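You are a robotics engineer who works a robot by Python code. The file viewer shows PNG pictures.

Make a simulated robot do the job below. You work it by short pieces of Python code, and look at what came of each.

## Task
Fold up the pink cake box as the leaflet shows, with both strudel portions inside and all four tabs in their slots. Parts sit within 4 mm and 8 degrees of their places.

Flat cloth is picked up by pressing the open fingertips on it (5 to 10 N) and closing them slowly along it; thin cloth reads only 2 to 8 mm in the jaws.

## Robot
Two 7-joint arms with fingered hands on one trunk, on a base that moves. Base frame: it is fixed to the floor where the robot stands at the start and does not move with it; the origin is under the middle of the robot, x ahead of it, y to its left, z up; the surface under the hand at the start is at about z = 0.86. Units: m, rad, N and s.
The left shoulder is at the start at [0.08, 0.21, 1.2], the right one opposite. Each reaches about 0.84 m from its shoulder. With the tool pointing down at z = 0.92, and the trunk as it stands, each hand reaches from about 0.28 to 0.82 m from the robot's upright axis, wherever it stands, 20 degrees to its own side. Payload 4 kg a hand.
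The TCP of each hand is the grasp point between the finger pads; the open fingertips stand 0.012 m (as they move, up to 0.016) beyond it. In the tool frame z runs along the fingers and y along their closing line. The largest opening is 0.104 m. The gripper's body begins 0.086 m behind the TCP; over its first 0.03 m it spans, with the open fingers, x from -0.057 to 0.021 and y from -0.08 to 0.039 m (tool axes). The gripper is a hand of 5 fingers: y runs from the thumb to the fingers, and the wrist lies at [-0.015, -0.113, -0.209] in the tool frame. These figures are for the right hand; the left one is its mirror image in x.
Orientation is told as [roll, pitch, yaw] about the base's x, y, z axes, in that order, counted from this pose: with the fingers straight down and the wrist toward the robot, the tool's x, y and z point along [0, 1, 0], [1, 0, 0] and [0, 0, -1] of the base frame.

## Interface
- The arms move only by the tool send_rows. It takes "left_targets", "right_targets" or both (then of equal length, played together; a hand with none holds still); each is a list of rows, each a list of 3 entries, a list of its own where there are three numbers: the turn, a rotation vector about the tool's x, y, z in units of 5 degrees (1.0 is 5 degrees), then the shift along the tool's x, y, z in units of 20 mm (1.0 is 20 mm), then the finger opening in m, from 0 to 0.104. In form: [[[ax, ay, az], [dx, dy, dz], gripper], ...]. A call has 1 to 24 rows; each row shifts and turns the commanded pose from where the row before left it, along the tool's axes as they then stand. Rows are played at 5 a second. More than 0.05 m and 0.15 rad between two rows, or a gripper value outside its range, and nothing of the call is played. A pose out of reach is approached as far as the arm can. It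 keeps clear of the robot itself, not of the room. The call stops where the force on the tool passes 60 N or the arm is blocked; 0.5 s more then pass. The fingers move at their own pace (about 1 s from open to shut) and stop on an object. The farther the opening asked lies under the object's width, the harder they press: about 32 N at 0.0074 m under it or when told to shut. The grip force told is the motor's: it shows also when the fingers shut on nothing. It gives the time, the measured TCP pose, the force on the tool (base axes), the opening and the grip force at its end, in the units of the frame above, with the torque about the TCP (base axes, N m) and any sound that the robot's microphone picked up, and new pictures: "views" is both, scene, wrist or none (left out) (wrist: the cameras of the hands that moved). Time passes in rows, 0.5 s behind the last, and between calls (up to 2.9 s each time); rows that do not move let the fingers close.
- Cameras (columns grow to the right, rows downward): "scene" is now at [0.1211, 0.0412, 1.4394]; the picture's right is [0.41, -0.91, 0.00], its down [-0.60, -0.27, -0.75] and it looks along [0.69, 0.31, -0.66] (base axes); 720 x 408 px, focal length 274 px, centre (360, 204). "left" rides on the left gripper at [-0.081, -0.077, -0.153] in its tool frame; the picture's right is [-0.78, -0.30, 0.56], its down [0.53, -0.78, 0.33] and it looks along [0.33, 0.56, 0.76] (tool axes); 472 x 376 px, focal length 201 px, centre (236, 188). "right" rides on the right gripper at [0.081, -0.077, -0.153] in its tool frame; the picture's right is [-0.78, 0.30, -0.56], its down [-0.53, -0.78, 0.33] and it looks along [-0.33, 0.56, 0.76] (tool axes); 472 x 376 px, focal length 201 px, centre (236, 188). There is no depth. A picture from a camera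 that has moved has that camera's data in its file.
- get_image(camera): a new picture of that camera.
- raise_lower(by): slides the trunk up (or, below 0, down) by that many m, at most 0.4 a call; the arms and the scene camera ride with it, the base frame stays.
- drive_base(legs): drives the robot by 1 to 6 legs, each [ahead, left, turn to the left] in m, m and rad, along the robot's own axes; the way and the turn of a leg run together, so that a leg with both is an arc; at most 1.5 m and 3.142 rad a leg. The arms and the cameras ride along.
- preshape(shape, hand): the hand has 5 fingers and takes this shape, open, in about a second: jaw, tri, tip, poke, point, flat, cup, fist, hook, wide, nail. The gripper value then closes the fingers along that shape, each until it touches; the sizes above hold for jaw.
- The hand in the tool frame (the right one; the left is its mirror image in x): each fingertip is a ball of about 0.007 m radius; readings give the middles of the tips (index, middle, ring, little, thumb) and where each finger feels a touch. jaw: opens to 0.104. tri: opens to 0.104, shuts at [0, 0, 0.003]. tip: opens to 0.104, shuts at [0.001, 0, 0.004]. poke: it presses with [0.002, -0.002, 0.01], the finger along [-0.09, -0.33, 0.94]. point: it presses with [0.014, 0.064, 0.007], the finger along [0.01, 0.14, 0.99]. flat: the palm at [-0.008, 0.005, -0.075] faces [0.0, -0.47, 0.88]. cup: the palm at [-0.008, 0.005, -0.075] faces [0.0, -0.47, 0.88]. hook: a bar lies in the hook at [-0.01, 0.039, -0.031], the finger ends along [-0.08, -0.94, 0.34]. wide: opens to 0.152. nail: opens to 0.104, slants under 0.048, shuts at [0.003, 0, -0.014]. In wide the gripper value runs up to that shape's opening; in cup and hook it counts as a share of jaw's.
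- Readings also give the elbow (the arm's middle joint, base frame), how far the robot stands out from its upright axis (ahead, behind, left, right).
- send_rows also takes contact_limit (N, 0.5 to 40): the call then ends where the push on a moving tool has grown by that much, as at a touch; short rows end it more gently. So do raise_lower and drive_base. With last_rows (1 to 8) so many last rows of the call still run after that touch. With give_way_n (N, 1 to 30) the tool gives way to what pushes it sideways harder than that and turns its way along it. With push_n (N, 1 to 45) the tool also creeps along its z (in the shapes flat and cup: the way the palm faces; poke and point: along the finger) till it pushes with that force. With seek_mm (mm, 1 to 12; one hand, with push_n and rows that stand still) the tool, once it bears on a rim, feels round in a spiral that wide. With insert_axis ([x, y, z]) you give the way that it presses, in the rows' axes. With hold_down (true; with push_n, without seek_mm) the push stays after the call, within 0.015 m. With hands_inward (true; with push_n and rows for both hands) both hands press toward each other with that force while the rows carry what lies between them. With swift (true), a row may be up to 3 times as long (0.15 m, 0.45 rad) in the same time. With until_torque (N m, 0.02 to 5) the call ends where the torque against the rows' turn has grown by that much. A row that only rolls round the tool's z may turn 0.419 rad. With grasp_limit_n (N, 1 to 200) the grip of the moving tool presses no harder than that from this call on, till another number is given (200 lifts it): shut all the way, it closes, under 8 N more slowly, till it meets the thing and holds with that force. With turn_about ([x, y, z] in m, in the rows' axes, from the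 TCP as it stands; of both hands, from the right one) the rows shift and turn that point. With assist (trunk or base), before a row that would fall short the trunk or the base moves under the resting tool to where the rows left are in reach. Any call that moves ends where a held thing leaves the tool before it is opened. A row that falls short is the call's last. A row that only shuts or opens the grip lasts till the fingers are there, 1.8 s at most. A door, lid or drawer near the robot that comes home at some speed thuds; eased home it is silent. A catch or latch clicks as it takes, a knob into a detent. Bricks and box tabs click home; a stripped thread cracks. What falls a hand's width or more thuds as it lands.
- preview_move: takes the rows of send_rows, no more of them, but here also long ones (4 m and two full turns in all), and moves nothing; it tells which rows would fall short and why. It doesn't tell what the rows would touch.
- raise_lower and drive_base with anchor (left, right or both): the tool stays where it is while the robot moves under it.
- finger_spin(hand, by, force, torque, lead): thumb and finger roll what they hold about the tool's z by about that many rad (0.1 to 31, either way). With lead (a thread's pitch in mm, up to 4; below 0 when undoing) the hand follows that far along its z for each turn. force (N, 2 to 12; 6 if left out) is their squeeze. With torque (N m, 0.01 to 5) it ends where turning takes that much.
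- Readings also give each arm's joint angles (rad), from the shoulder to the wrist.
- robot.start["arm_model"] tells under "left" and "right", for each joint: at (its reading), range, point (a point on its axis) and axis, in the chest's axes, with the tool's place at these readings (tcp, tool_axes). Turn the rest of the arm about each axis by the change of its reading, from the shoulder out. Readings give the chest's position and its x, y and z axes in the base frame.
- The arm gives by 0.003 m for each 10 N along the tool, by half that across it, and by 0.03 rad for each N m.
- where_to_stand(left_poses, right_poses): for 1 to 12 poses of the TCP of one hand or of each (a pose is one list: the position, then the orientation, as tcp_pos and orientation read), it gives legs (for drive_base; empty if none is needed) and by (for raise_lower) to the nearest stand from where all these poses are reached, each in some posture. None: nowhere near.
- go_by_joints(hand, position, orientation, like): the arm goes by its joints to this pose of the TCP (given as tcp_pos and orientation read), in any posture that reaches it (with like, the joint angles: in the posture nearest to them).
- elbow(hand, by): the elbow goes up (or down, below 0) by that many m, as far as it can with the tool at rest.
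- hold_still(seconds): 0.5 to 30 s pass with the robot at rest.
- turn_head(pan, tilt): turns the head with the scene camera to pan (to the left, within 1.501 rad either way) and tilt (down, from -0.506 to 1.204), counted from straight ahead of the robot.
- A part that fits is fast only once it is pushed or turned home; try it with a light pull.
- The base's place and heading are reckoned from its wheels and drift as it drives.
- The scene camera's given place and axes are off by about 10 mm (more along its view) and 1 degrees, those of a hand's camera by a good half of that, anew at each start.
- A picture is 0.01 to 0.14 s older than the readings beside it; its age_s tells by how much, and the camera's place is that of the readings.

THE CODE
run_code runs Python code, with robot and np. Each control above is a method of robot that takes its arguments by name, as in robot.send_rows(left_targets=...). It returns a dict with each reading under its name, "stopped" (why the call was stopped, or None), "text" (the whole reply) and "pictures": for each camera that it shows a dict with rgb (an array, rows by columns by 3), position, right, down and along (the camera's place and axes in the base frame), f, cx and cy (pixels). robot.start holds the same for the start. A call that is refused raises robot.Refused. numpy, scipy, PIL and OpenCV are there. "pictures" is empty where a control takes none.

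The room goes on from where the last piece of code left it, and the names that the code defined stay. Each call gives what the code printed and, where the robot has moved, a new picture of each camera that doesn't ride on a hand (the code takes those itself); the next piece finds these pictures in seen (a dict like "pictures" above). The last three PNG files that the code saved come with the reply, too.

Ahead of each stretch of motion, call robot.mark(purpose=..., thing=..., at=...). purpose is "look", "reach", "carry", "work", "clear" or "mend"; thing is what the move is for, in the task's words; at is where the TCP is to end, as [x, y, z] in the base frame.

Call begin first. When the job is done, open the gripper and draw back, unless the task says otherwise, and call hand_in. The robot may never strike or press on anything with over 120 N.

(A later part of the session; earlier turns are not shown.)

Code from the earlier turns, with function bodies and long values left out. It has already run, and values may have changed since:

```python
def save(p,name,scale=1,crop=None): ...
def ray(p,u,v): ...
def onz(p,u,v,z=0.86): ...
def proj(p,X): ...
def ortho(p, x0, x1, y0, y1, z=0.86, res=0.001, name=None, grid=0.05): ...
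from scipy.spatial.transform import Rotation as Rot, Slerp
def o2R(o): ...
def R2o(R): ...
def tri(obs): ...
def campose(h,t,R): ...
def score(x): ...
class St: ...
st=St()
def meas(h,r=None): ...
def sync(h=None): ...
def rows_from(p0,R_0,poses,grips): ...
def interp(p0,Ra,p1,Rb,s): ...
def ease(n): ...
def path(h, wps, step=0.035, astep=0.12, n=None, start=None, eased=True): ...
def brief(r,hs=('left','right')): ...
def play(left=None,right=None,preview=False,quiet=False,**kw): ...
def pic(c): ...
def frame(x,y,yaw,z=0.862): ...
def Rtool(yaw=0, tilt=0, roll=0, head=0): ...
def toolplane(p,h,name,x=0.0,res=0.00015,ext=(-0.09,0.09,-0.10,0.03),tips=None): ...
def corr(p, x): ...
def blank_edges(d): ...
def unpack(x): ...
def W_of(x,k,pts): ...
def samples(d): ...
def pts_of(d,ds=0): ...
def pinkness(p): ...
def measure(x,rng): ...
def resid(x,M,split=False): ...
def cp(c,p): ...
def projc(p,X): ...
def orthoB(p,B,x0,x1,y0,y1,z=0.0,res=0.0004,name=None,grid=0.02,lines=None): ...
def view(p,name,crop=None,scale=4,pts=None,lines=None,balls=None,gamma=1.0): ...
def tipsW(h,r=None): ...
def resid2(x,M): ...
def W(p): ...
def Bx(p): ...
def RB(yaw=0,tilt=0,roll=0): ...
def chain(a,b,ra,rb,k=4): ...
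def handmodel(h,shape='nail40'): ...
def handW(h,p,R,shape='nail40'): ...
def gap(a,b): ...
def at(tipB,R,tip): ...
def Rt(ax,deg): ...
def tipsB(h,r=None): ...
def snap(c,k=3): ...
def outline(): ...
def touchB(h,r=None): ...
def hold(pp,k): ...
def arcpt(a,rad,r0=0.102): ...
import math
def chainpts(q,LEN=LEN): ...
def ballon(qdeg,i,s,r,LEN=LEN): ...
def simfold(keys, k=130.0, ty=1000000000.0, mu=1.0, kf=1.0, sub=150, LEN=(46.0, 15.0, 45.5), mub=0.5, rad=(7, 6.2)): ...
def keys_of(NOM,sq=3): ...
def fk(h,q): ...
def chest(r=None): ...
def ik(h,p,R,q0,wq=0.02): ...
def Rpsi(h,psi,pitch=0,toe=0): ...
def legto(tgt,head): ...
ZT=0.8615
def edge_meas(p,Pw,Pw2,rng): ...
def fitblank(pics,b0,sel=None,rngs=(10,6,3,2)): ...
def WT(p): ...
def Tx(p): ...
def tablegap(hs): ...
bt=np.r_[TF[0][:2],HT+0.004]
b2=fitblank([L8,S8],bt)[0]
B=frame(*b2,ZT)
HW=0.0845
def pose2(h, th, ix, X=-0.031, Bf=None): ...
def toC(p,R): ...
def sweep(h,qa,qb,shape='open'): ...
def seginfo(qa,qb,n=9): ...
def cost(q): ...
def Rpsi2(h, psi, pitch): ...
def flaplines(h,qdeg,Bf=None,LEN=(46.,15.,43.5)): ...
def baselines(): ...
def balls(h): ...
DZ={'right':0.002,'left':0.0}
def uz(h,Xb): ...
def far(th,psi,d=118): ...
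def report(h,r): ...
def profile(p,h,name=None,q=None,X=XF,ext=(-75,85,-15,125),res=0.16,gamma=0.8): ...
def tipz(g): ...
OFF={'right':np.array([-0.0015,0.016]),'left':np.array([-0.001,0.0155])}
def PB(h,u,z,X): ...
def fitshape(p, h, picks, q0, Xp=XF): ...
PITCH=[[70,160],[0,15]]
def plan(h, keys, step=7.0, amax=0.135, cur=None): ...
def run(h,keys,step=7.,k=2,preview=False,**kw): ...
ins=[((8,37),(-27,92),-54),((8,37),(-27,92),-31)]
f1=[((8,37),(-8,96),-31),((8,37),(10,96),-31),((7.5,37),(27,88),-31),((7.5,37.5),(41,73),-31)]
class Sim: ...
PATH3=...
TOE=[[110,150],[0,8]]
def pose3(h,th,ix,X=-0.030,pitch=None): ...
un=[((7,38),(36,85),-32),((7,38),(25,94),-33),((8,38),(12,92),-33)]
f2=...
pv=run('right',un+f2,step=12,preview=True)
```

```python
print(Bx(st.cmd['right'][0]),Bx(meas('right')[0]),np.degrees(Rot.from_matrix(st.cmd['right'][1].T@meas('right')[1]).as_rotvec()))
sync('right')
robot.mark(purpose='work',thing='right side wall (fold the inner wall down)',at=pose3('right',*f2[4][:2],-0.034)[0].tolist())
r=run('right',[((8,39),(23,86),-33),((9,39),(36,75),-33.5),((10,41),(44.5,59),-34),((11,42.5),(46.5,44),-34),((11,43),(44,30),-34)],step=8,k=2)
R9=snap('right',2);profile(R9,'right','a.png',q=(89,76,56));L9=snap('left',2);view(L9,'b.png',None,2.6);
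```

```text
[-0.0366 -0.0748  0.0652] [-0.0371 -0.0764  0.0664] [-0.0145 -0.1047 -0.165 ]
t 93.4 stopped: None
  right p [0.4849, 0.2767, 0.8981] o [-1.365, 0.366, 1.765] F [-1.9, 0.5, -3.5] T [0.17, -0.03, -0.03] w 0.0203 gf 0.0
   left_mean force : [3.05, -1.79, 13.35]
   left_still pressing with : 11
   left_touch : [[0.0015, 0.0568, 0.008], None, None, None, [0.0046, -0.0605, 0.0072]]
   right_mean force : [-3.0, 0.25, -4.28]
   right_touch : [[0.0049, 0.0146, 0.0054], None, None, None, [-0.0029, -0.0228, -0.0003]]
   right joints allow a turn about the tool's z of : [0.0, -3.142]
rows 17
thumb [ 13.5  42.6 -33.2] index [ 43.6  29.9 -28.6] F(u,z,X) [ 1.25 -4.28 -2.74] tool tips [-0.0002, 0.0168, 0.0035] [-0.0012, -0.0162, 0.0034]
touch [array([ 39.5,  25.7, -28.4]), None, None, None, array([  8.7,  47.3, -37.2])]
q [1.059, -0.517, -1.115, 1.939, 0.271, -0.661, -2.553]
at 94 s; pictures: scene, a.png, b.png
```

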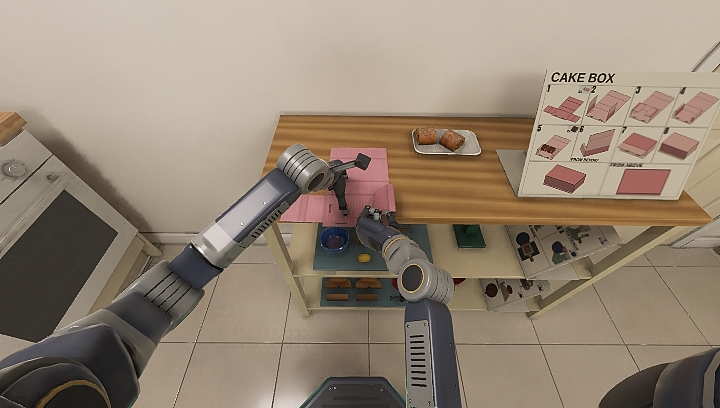

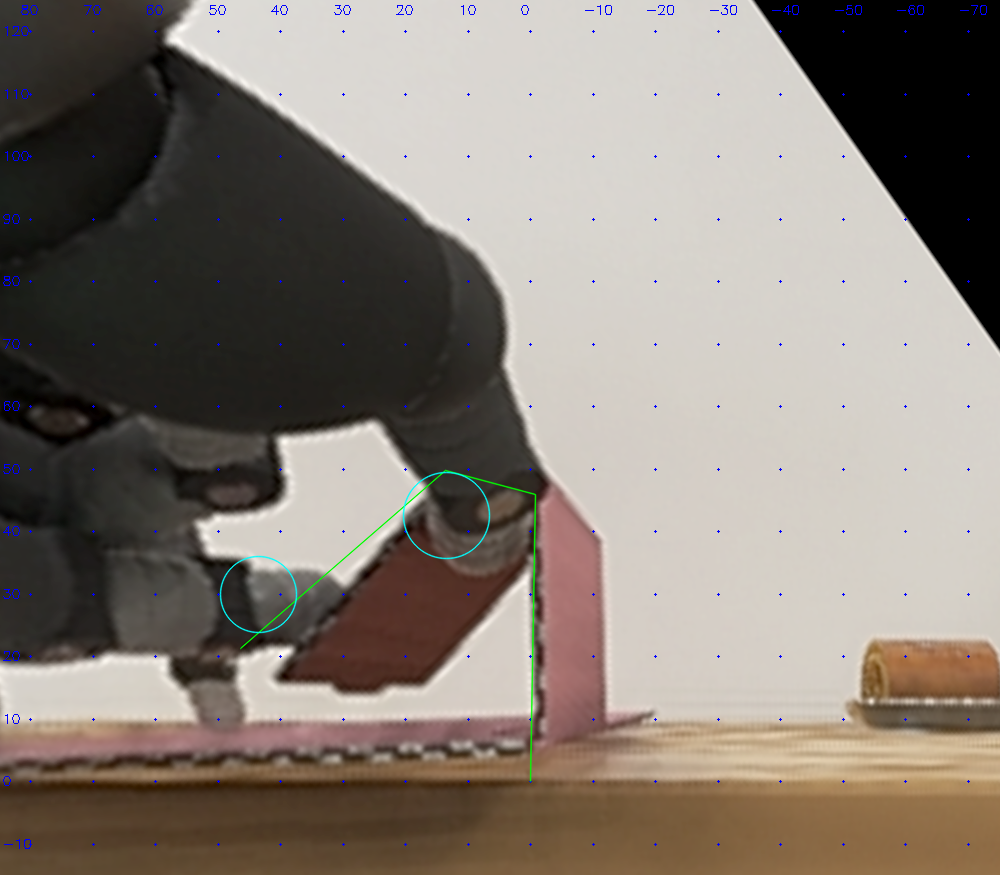

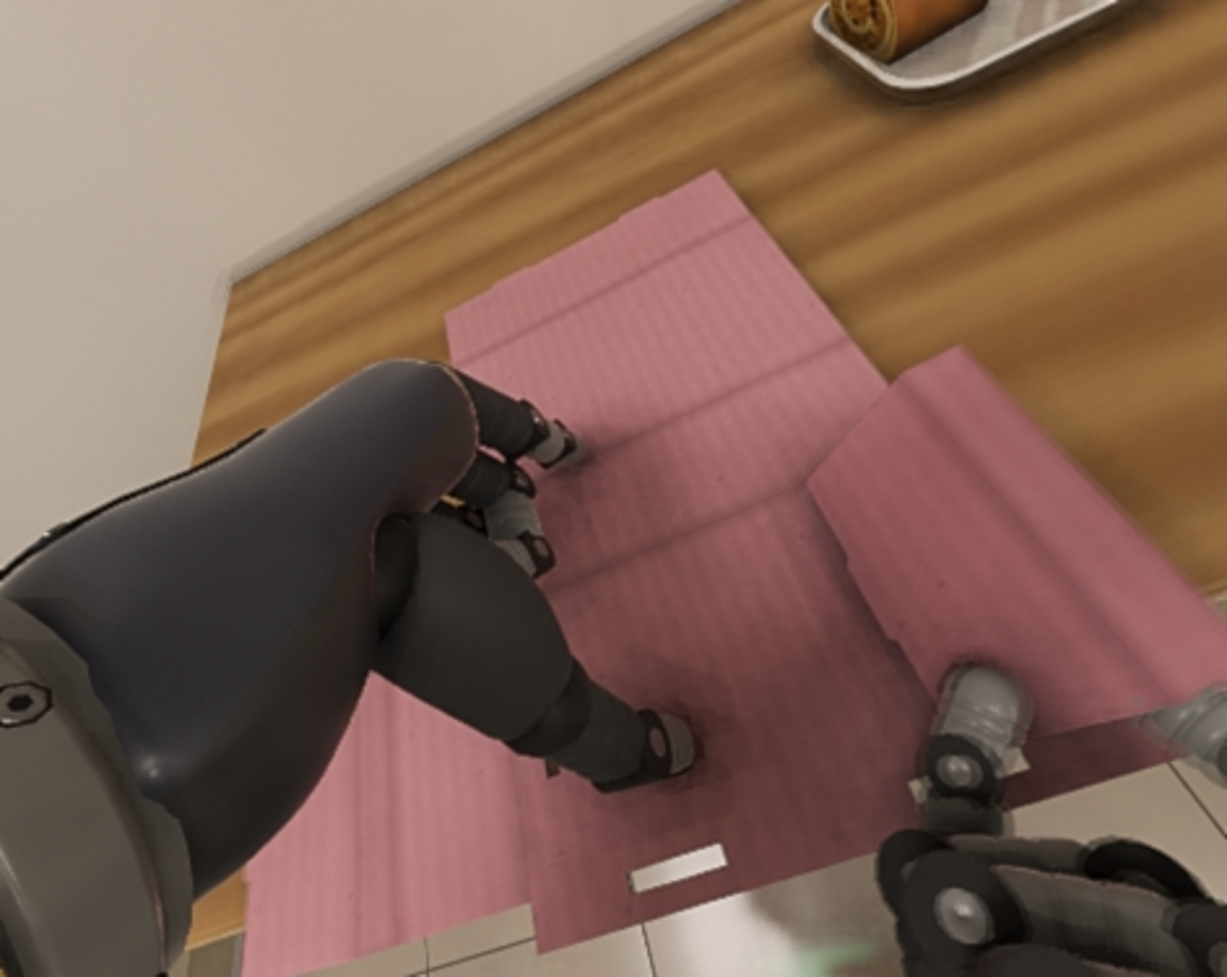

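```python
def g_set(a): 
    d=np.degrees(a);return np.radians(np.interp(d,[0,30,60,200],[0,0,44.7,149]))
class Sim2(Sim):
    # hardening law: the rest angle follows the largest angle
    def go(s,th,ix):
        s.ty=9.;s.kb=s.kv;out=None;a=s.c;n=max(1,int(max(np.linalg.norm(np.array(th)-a[0]),np.linalg.norm(np.array(ix)-a[1]))/2.5));a=[v.copy() for v in a]
        for i in range(1,n+1):
            out=Sim.go(s,a[0]+(np.array(th)-a[0])*i/n,a[1]+(np.array(ix)-a[1])*i/n);s.q0=np.maximum(s.q0,g_set(s.q))
        return out
SQ=[((-11,28),(47,44)),((-9,26),(46,33)),((-8,24),(42,22)),((-8,22),(35,14)),((-7,21),(28,10.5)),((-6,20),(22,10)),((-5,20),(19,10))]
for name,cls,q0,acc in [('hard C0=12',Sim2,(81,74,12),(0,0,0)),('hard C0=48',Sim2,(81,74,48),(0,0,0)),('soft C0=10',Sim,(81,72,10),(2,2,0.2)),('soft C0=38',Sim,(81,72,38),(2,2,0.7))]:
    ix0=ballon(q0,2,37,8);print(name,ix0.round());s_=cls(q0,(-15,28),ix0,q0,acc,shaft=0)
    for k_ in SQ[(0 if ix0[1]>46 else 1):]: print('  ',k_[1],*s_.go(*k_)[:4])
rest=[((11.5,41),(36,20),-34),((11.5,41),(38,24),-56),((-16,28),(46,48),-56),((-16,28),(46,48),-30)]+[(a_,b_,-30) for a_,b_ in SQ]
run('right',rest,step=14,preview=True);print(st.r['right_elbow'])
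```

```text
hard C0=12 [40. 69.]
   (47, 44) [85. 88. 23.] [81. 74. 12.] ['I2 s35 0.9N'] [55. 36.]
   (46, 33) [87. 95. 28.] [81. 74. 12.] ['T0 s26 0.4N', 'I2 s35 1.3N'] [52. 23.]
   (42, 22) [ 89. 103.  33.] [81. 75. 12.] ['T0 s24 0.5N', 'I2 s34 1.8N'] [46. 10.]
   (35, 14) [ 89. 114.  35.] [81. 83. 12.] ['T0 s22 0.7N', 'I2 s34 2.0N'] [37.  2.]
   (28, 10.5) [ 85. 119.  36.] [81. 87. 12.] ['T0 s23 3.0N', 'I2 s34 5.6N', 'B2 s45 2.9N'] [33.  1.]
   (22, 10) [ 81. 119.  40.] [81. 89. 12.] ['T0 s24 5.1N', 'I2 s34 7.9N', 'B2 s45 4.5N'] [29.  1.]
   (19, 10) [ 80. 116.  47.] [81. 89. 16.] ['T0 s24 6.3N', 'I2 s34 8.9N', 'B2 s45 5.3N'] [27.  0.]
hard C0=48 [44. 46.]
   (46, 33) [87. 78. 52.] [81. 74. 48.] ['T0 s27 0.7N', 'I2 s37 0.4N'] [48. 23.]
   (42, 22) [89. 86. 57.] [81. 74. 48.] ['T0 s24 0.5N', 'I2 s36 0.8N'] [42. 11.]
   (35, 14) [90. 94. 63.] [81. 74. 48.] ['T0 s22 0.4N', 'I2 s36 1.2N'] [33.  4.]
   (28, 10.5) [89. 96. 69.] [81. 74. 50.] ['T0 s22 1.6N', 'I2 s35 2.7N', 'B2 s45 1.1N'] [26.  1.]
   (22, 10) [87. 94. 78.] [81. 74. 54.] ['T0 s22 3.0N', 'I2 s35 4.1N', 'B2 s45 2.2N'] [21.  1.]
   (19, 10) [88. 92. 84.] [81. 74. 58.] ['T0 s23 3.7N', 'I2 s35 4.5N', 'B2 s45 2.7N'] [18.  1.]
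soft C0=10 [39. 72.]
   (47, 44) [85. 91. 19.] [81. 72. 10.] ['I2 s35 0.7N'] [55. 36.]
   (46, 33) [87. 98. 23.] [81. 72. 10.] ['T0 s26 0.5N', 'I2 s35 1.0N'] [53. 23.]
   (42, 22) [ 89. 110.  25.] [81. 81. 10.] ['T0 s24 0.7N', 'I2 s34 1.1N'] [46. 10.]
   (35, 14) [ 88. 123.  24.] [81. 94. 10.] ['T0 s23 1.0N', 'I2 s34 1.4N', 'B2 s45 0.3N'] [37.  1.]
   (28, 10.5) [ 83. 129.  23.] [ 81. 100.  10.] ['T0 s24 3.5N', 'I2 s34 5.5N', 'B2 s45 3.4N'] [34.  1.]
   (22, 10) [ 79. 130.  26.] [ 81. 101.  10.] ['T0 s25 5.7N', 'I2 s34 7.7N', 'B2 s45 5.0N'] [30.  0.]
   (19, 10) [ 77. 128.  31.] [ 81. 101.  10.] ['T0 s25 7.1N', 'I2 s34 8.9N', 'B2 s45 5.9N'] [29.  0.]
soft C0=38 [44. 54.]
   (47, 44) [84. 76. 41.] [81. 72. 38.] ['T0 s29 0.2N', 'I2 s37 0.3N'] [52. 35.]
   (46, 33) [87. 82. 46.] [81. 72. 38.] ['T0 s27 0.6N', 'I2 s36 0.5N'] [50. 23.]
   (42, 22) [89. 90. 51.] [81. 72. 38.] ['T0 s24 0.5N', 'I2 s36 0.8N'] [43. 11.]
   (35, 14) [90. 99. 56.] [81. 72. 38.] ['T0 s22 0.4N', 'I2 s35 1.0N'] [34.  3.]
   (28, 10.5) [ 88. 101.  62.] [81. 73. 38.] ['T0 s22 2.0N', 'I2 s35 3.6N', 'B2 s45 2.0N'] [28.  1.]
   (22, 10) [86. 98. 72.] [81. 73. 44.] ['T0 s23 3.3N', 'I2 s35 4.9N', 'B2 s45 3.0N'] [23.  1.]
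   (19, 10) [88. 92. 84.] [81. 73. 56.] ['T0 s23 3.4N', 'I2 s34 4.6N', 'B2 s45 3.1N'] [18.  1.]
every row is in reach
right fingertips at the last pose, as now bent (base frame): [[0.495, 0.273, 0.868], [0.448, 0.253, 0.894], [0.443, 0.257, 0.911], [0.438, 0.259, 0.923], [0.498, 0.245, 0.878]]
[0.017, 0.0731, 0.9437]
at 96 s; pictures: scene
```

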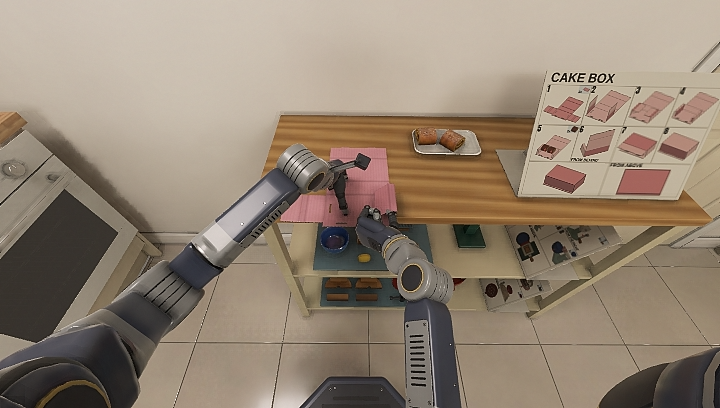

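```python
PITCH=[[70,160,200,225],[0,15,15,20]]
k3=[((9,41),(38,23.5),-33),((7,39.5),(30,17.5),-32)]
pv=run('right',k3,step=6,preview=True)
if 'every row' in pv['text']:
    r=run('right',k3,step=6,k=2)
    R9=snap('right',2);profile(R9,'right','a.png',q=(89,95,68));L9=snap('left',2);view(L9,'b.png',None,2.6);
```

```text
every row is in reach
right fingertips at the last pose, as now bent (base frame): [[0.491, 0.281, 0.877], [0.442, 0.272, 0.905], [0.436, 0.283, 0.92], [0.431, 0.289, 0.93], [0.492, 0.257, 0.897]]
t 100.0 stopped: None
  right p [0.49, 0.27, 0.8882] o [-1.356, 0.748, 1.728] F [-1.6, 0.6, -0.2] T [0.08, -0.02, 0.03] w 0.0174 gf 2.1
   left_mean force : [2.32, 0.21, 12.05]
   left_still pressing with : 11
   left_touch : [[0.0022, 0.0581, 0.0079], None, None, None, [0.0049, -0.0608, 0.0077]]
   right_mean force : [-1.54, 0.85, 0.26]
   right_touch : [[0.0047, 0.01, 0.0052], None, None, None, [-0.0018, -0.018, -0.0055]]
   right joints allow a turn about the tool's z of : [0.175, -2.793]
rows 4
thumb [  9.7  32.1 -32.2] index [ 27.7  17.  -28.3] F(u,z,X) [ 1.32  0.26 -1.16] tool tips [0.0013, 0.012, 0.0026] [0.0029, -0.0118, 0.0025]
touch [array([ 23.4,  15.5, -27.2]), None, None, None, array([ 10.7,  40.9, -38.9])]
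q [1.229, -0.679, -1.295, 1.892, -0.305, -0.691, -2.543]
at 101 s; pictures: scene, a.png, b.png
```

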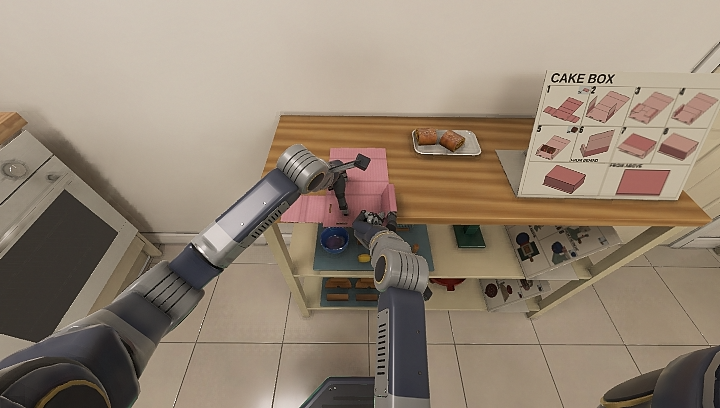

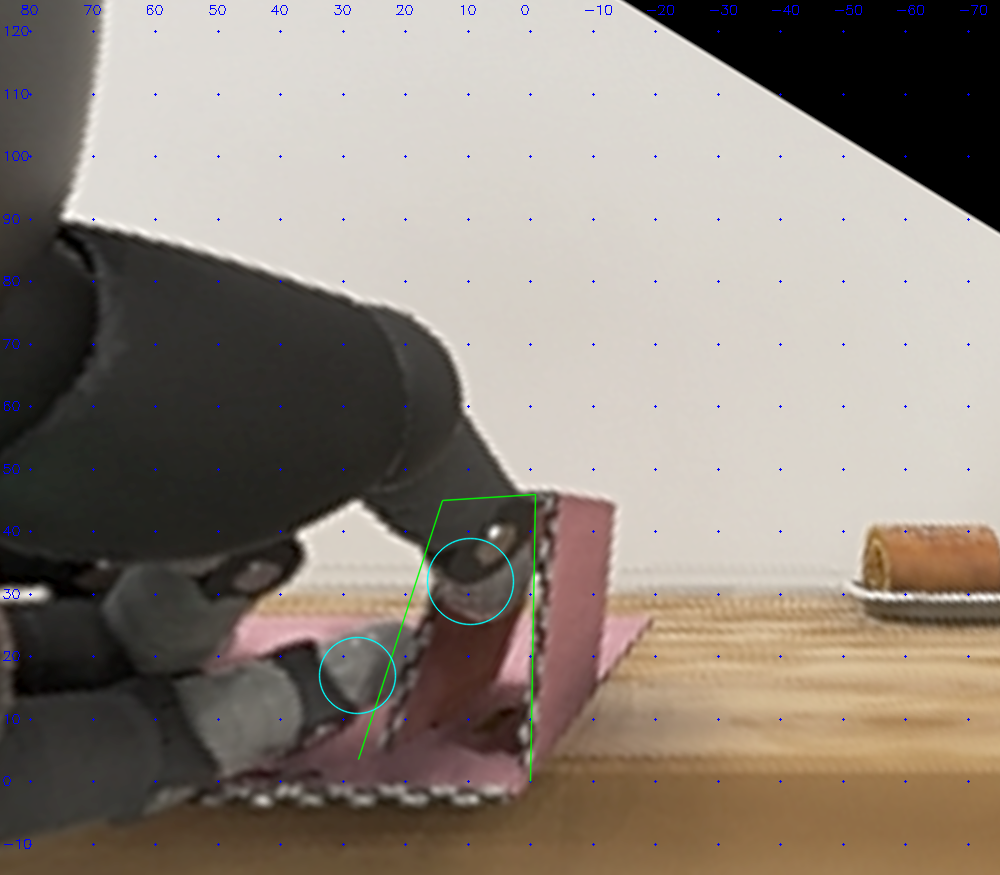

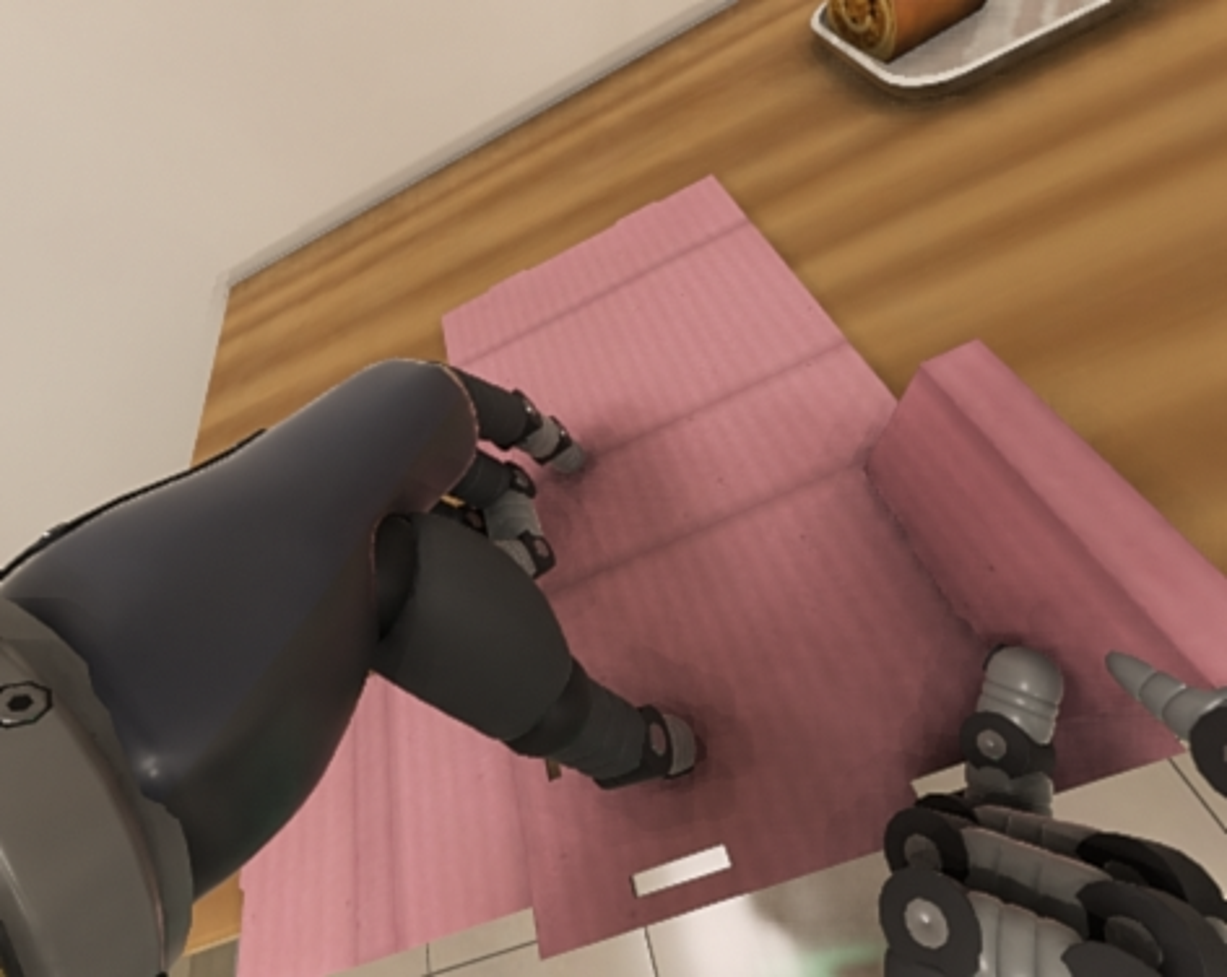

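```python
k4=[((8,36),(36,21),-40),((7,36),(42,28),-54),((-17,28),(47,42),-55)]
pv=run('right',k4+[((-17,28),(47,42),-27)]+[(a_,b_,-27) for a_,b_ in SQ[1:]],step=12,preview=True)
if 'every row' in pv['text']:
    robot.mark(purpose='work',thing='right side wall (thumb to the outside, to squeeze the tab home)',at=pose3('right',*k4[-1][:2],-0.055)[0].tolist())
    r=run('right',k4,step=9,k=0)
    R9=snap('right',2);L9=snap('left',2);S9=snap('scene',2)
    sel=lambda p:(p[:,1]>-0.086)&~((p[:,0]<0.05)&(p[:,1]<-0.02))
    for p_ in (L9,S9): print(fitblank([p_],b2,sel))
    print(b2);b3=fitblank([L9,S9],b2,sel)[0];B=frame(*b3,ZT);print(Tx(B[0]),b3[2]-bt[2])
    profile(R9,'right','a.png',q=(81,75,51));view(L9,'b.png',None,2.6,lines=baselines()+flaplines('right',(81,75,51)));report('right',r)
```

```text
every row is in reach
right fingertips at the last pose, as now bent (base frame): [[0.497, 0.273, 0.869], [0.45, 0.255, 0.895], [0.445, 0.258, 0.912], [0.441, 0.261, 0.924], [0.501, 0.248, 0.878]]
t 105.8 stopped: None
  right p [0.471, 0.2578, 0.8958] o [-1.275, -0.213, 1.779] F [-3.1, -0.9, -0.1] T [0.0, -0.02, 0.07] w 0.049 gf 0.1
   left_still pressing with : 11
   left_touch : [[0.0023, 0.0544, 0.0088], None, None, None, [0.0043, -0.0619, 0.0078]]
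   right_touch : [[-0.0021, 0.033, 0.0112], None, None, None, None]
   right joints allow a turn about the tool's z of : [0.349, -2.967]
rows 10
thumb [-16.6  26.9 -55.9] index [ 45.9  40.1 -46.7] F(u,z,X) [ 0.21 -0.1  -3.22] tool tips [-0.0002, 0.0315, 0.0031] [-0.0005, -0.0331, 0.0024]
touch [array([ 46.4,  39.8, -38.2]), None, None, None, None]
q [0.527, -0.382, -0.538, 1.902, 1.192, -0.569, -2.637]
(array([0.497 , 0.3433, 0.365 ]), 40, 0.21)
(array([0.4994, 0.3427, 0.3733]), 59, 0.33)
[0.4984 0.3408 0.3463]
[0.0071 0.0002 0.    ] 0.004122566690313412
thumb [-18.3  26.9 -58.1] index [ 44.1  40.1 -47.7] F(u,z,X) [ 0.27 -0.1  -3.22] tool tips [-0.0002, 0.0315, 0.0031] [-0.0005, -0.0331, 0.0024]
touch [array([ 44.4,  39.8, -39.2]), None, None, None, None]
q [0.527, -0.382, -0.538, 1.902, 1.192, -0.569, -2.637]
at 106 s; pictures: scene, a.png, b.png
```

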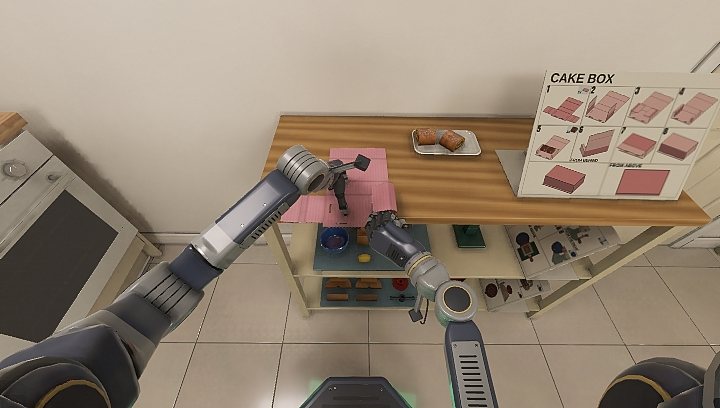

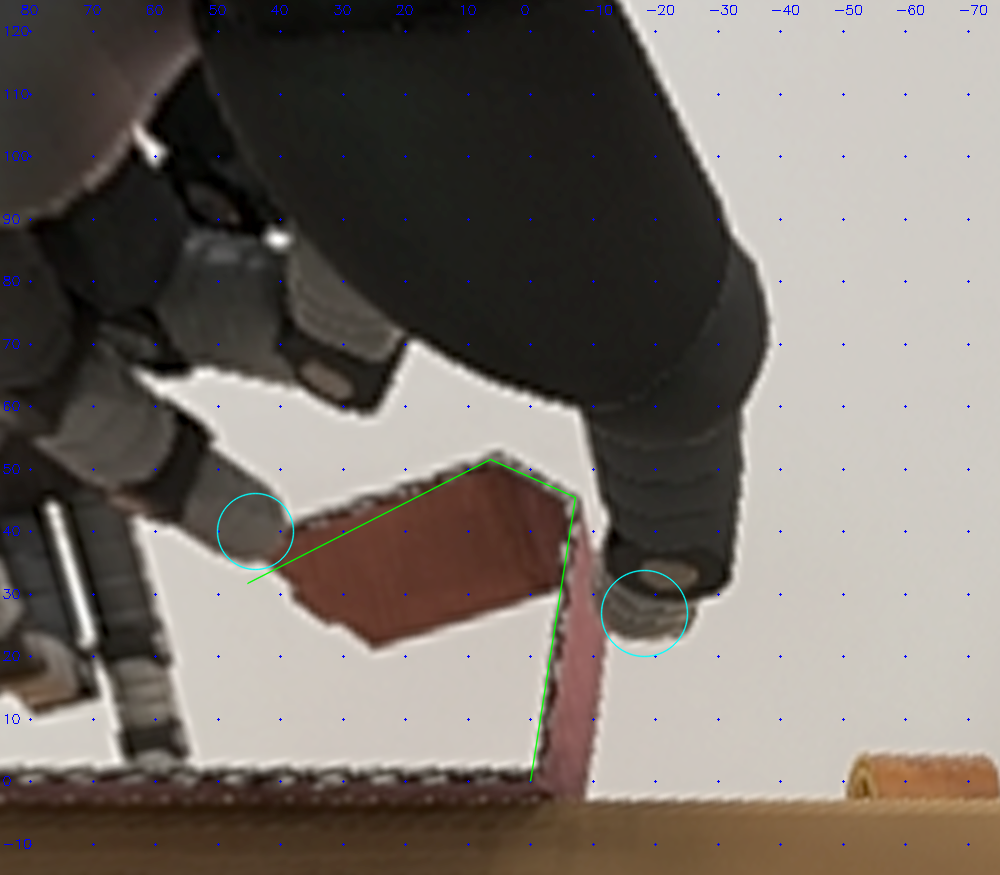

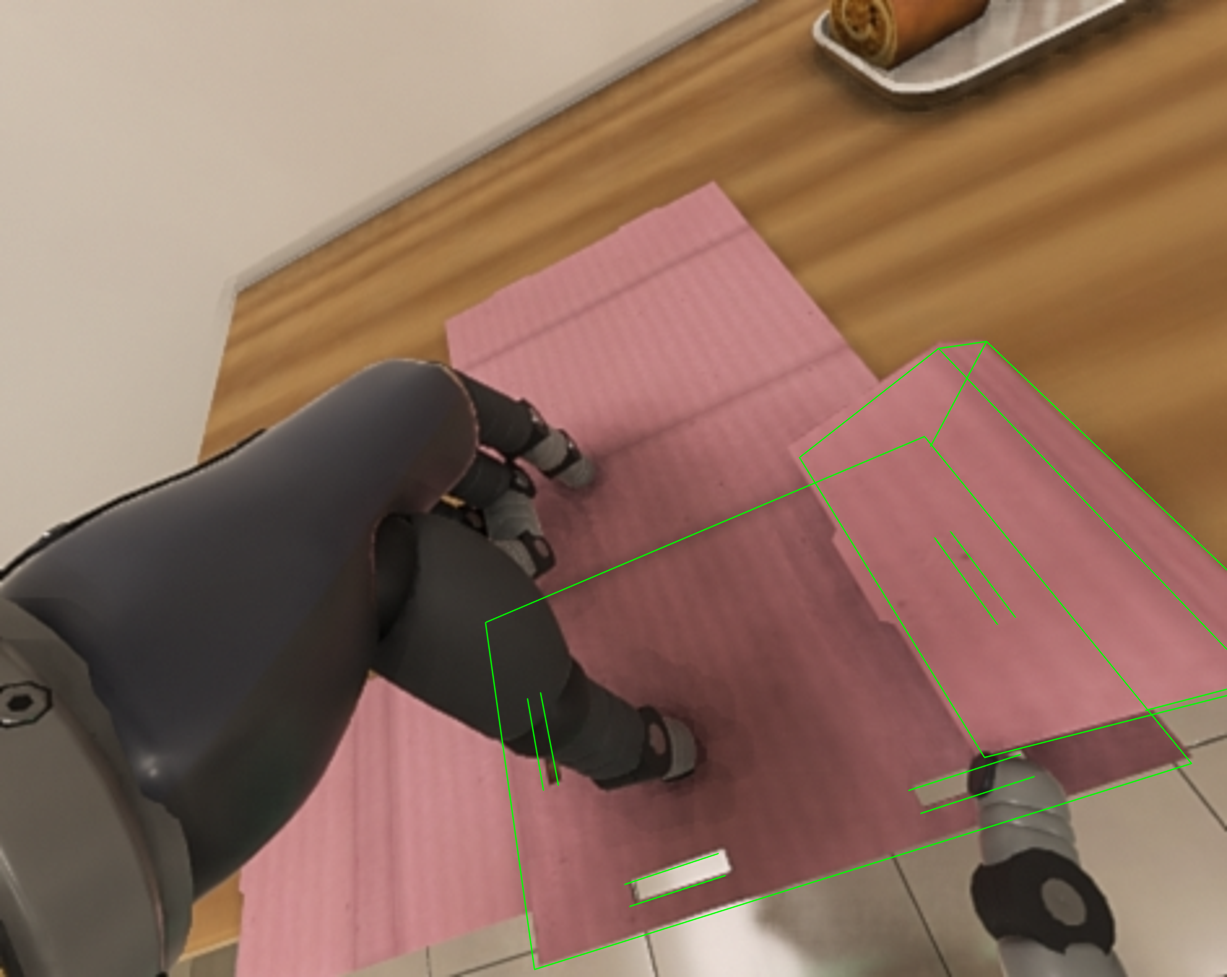

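```python
TOE=[[110,150],[0,3]];PITCH=[[70,160],[0,15]]
st.key=np.array([-18,27,45,41,-56.])
k5=[((-17,28),(45,52),-54),((-16,28),(45,51.5),-26),((-11,27),(44.5,43),-26),((-9,26),(45,33),-26),((-8.5,24),(42,22),-26),((-8,22),(35,14),-26),((-7.5,21),(28,11),-26)]
pv=run('right',k5+[((-6,20),(20,10),-26)],step=10,preview=True)
if 'every row' in pv['text']:
    robot.mark(purpose='work',thing='right side wall (tab into its slot)',at=pose3('right',(-7,21),(21,10),-0.026)[0].tolist())
    r=run('right',k5,step=7,k=2,grasp_limit_n=12)
    R9=snap('right',2);L9=snap('left',2)
    profile(R9,'right','a.png',q=(89,96,69));view(L9,'b.png',None,2.6);
```

```text
every row is in reach
right fingertips at the last pose, as now bent (base frame): [[0.493, 0.292, 0.863], [0.456, 0.253, 0.895], [0.451, 0.255, 0.913], [0.446, 0.257, 0.925], [0.511, 0.233, 0.887]]
t 111.6 stopped: None
  right p [0.4974, 0.2678, 0.8858] o [-1.337, 0.263, 1.885] F [-2.5, 3.1, 15.7] T [0.38, 0.07, 0.06] w 0.0287 gf 12.0
   left_mean force : [3.92, 0.09, 11.17]
   left_still pressing with : 11
   left_touch : [[0.0035, 0.0554, 0.0094], None, None, None, [0.0056, -0.0617, 0.0082]]
   right_mean force : [-2.43, 2.35, 15.48]
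   right_touch : [[0.0022, 0.0158, 0.0038], None, None, None, [0.0004, -0.0147, 0.0019]]
   right joints allow a turn about the tool's z of : [0.524, -2.793]
rows 13
thumb [ -7.3  26.5 -25.5] index [ 33.2  17.8 -23.4] F(u,z,X) [ 3.06 15.48 -1.43] tool tips [0.0003, 0.0204, 0.003] [0.0024, -0.021, 0.0035]
touch [array([ 28.2,  17.1, -23.3]), None, None, None, array([ -0.6,  27.1, -26.2])]
q [0.449, -0.185, -0.597, 1.89, 0.592, -0.66, -2.381]
at 112 s; pictures: scene, a.png, b.png
```

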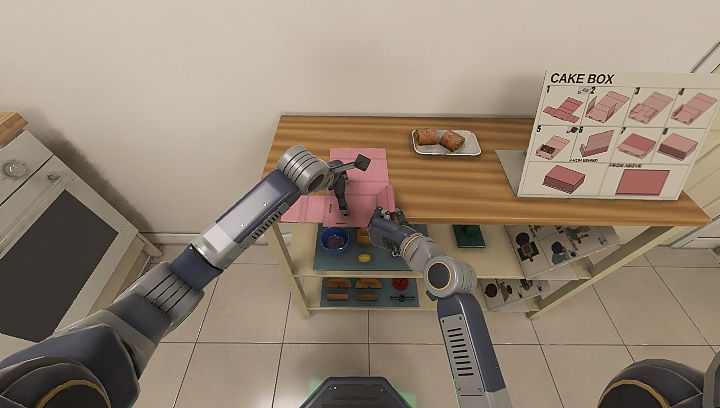

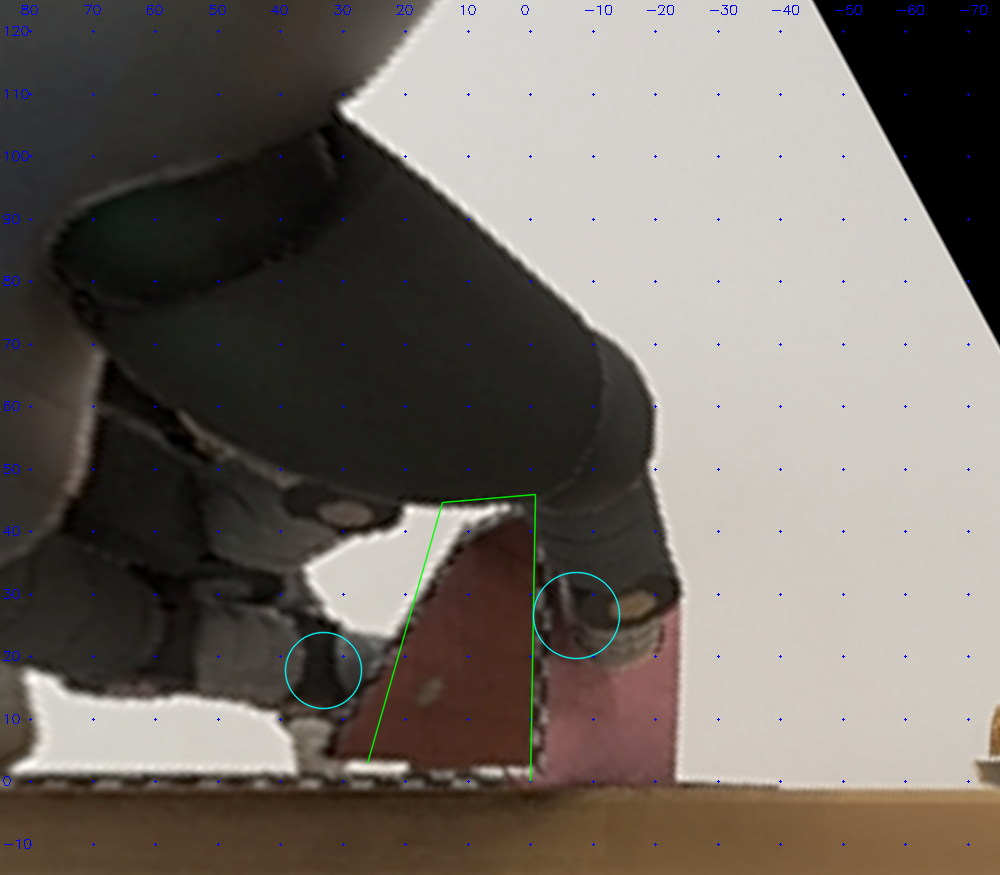

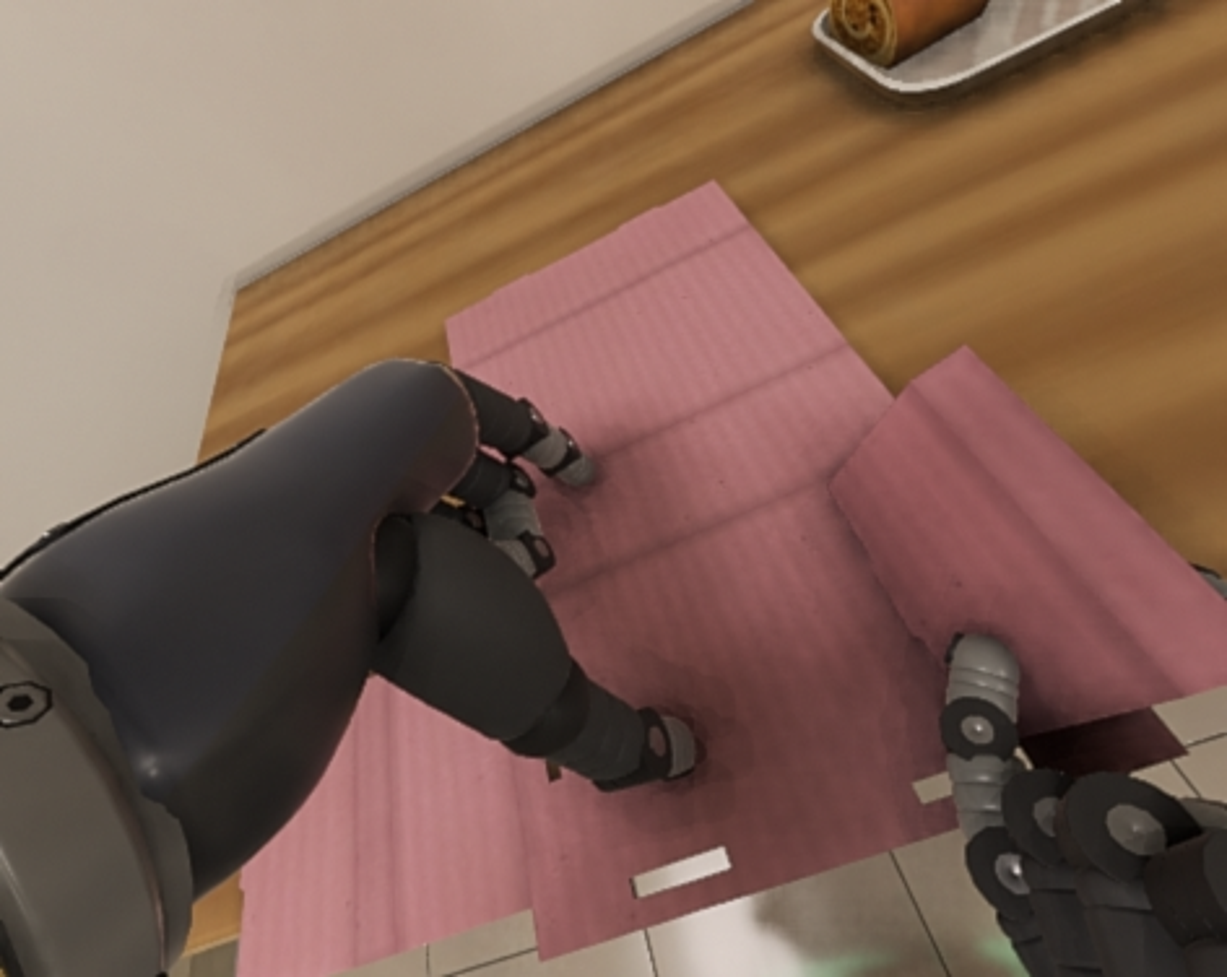

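```python
k6=[((-7.3,27),(30,19.5),-26),((-7,27.5),(25,20.5),-26),((-6.5,27.5),(20.5,21),-26)]
r=run('right',k6,step=3.5,k=3,grasp_limit_n=14)
print([l for l in r['text'].split('\n') if 'sound' in l or 'heard' in l or 'click' in l])
R9=snap('right',2);L9=snap('left',2)
profile(R9,'right','a.png',q=(90,90,90));view(L9,'b.png',None,2.6);
```

```text
t 116.1 stopped: None
  right p [0.4982, 0.2632, 0.8862] o [-1.325, 0.22, 1.887] F [1.4, 3.3, 2.4] T [0.3, 0.09, 0.06] w 0.0273 gf 14.1
   left_mean force : [2.22, 0.24, 11.14]
   left_still pressing with : 11
   left_touch : [[0.0033, 0.0538, 0.0102], None, None, None, [0.0049, -0.062, 0.008]]
   right_mean force : [0.12, 2.18, 2.49]
   right_touch : [[0.0022, 0.0154, 0.0035], None, None, None, [-0.0012, -0.0131, 0.0014]]
   right joints allow a turn about the tool's z of : [0.698, -2.793]
rows 6
thumb [-10.   27.6 -27.2] index [ 28.3  19.4 -24.1] F(u,z,X) [1.99 2.49 0.89] tool tips [0.0, 0.0198, 0.0032] [0.0007, -0.0195, 0.0021]
touch [array([ 23.6,  18.2, -24.6]), None, None, None, array([ -3.3,  28.2, -27.1])]
q [0.449, -0.192, -0.567, 1.897, 0.653, -0.675, -2.402]
[]
at 117 s; pictures: scene, a.png, b.png
```

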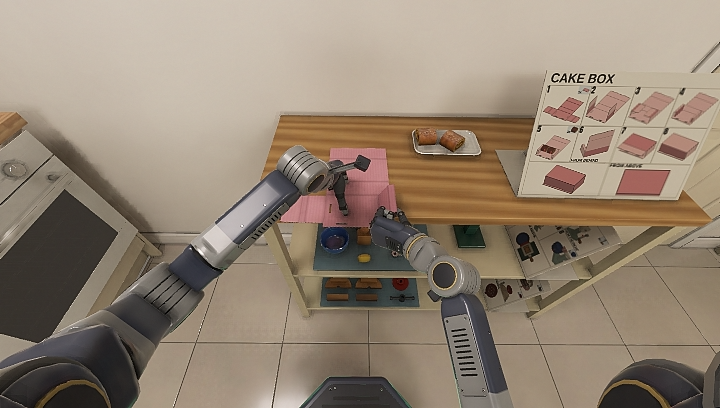

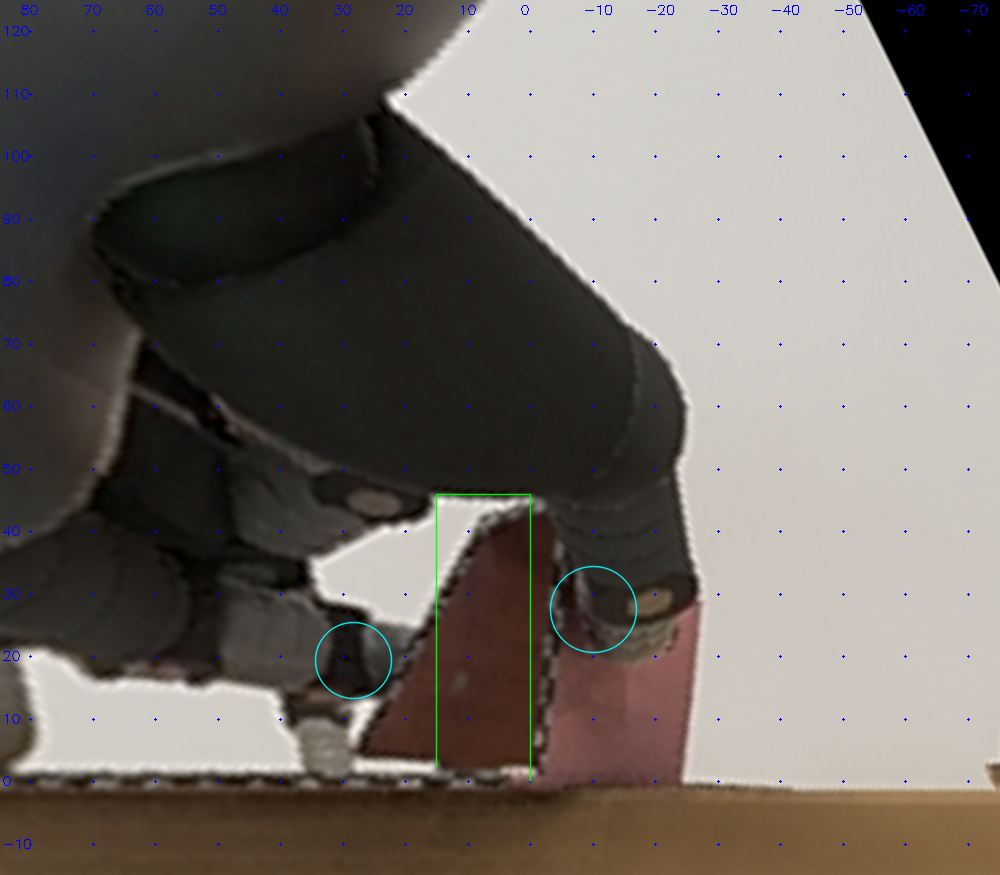

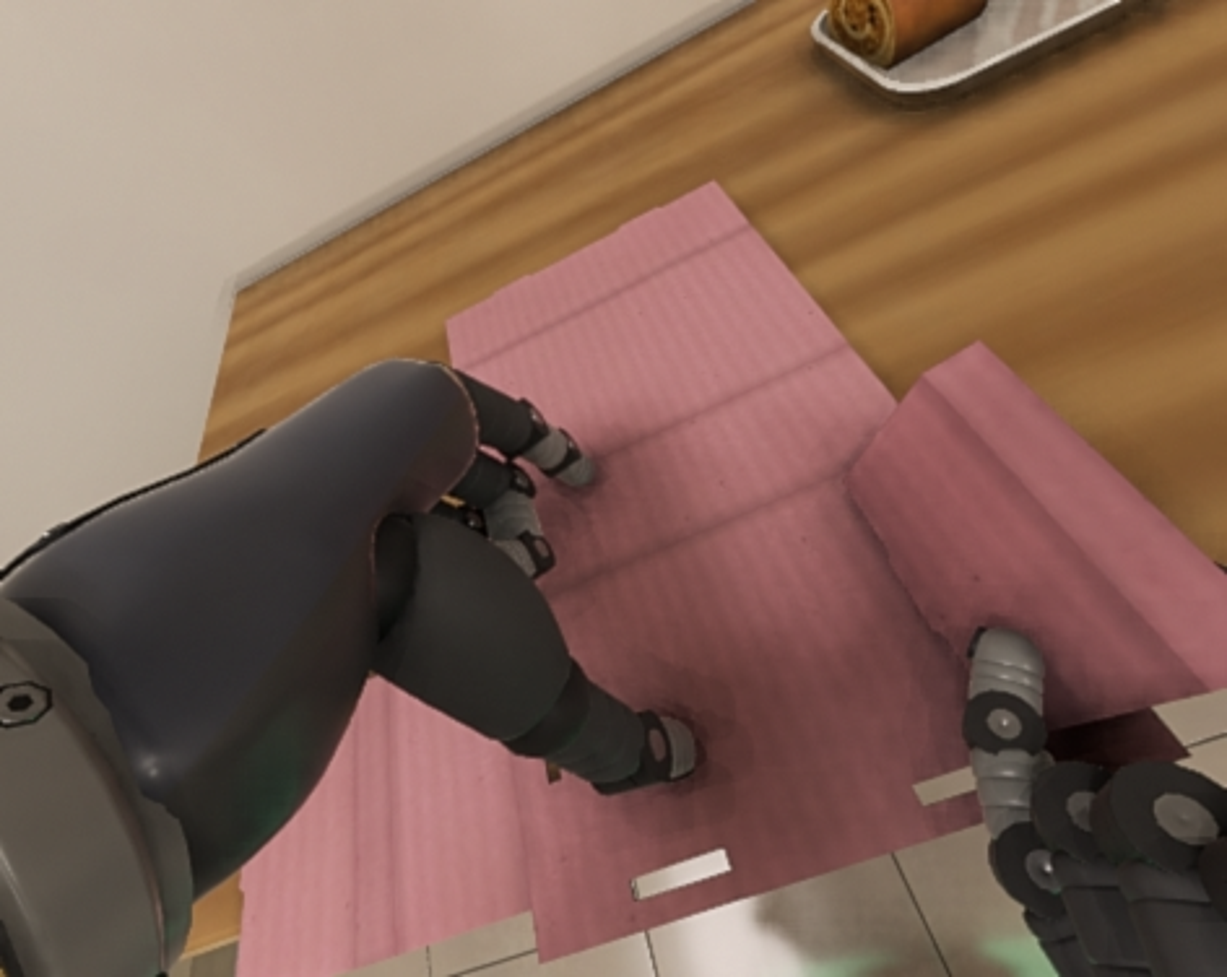

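```python
k7=[((-6.5,26),(21,23),-26),((-6.5,25),(21,25),-26)]
r=run('right',k7,step=2,k=3)
print(np.array(r['right_torque'])@B[1],[l for l in r['text'].split('\n') if 'sound' in l or 'heard' in l or 'click' in l])
R9=snap('right',2);L9=snap('left',2)
profile(R9,'right','a.png',q=(90,90,90));view(L9,'b.png',None,2.6);
```

```text
t 121.0 stopped: None
  right p [0.4988, 0.2612, 0.886] o [-1.309, -0.003, 1.884] F [0.0, -1.9, -0.5] T [-0.02, 0.01, 0.01] w 0.0195 gf 6.3
   left_mean force : [0.06, 0.43, 12.01]
   left_still pressing with : 11
   left_touch : [[0.0018, 0.0538, 0.0099], None, None, None, [0.0051, -0.0609, 0.0088]]
   right_mean force : [0.41, -0.63, 0.14]
   right_touch : [[0.0013, 0.0069, 0.0027], None, None, None, [-0.0031, -0.0094, 0.0025]]
   right joints allow a turn about the tool's z of : [2.793, -2.967]
   heard : click
rows 3
thumb [ -7.8  25.3 -26.9] index [ 19.5  22.9 -25.5] F(u,z,X) [-0.73  0.14  0.16] tool tips [0.0008, 0.0124, 0.0025] [-0.0016, -0.015, 0.0018]
touch [array([ 14. ,  22.4, -25.7]), None, None, None, array([ -2.3,  26.6, -25.6])]
q [0.45, -0.211, -0.483, 1.845, 1.009, -0.66, -2.555]
[-0.0151  0.0165  0.01  ] ['heard: click']
at 121 s; pictures: scene, a.png, b.png
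```

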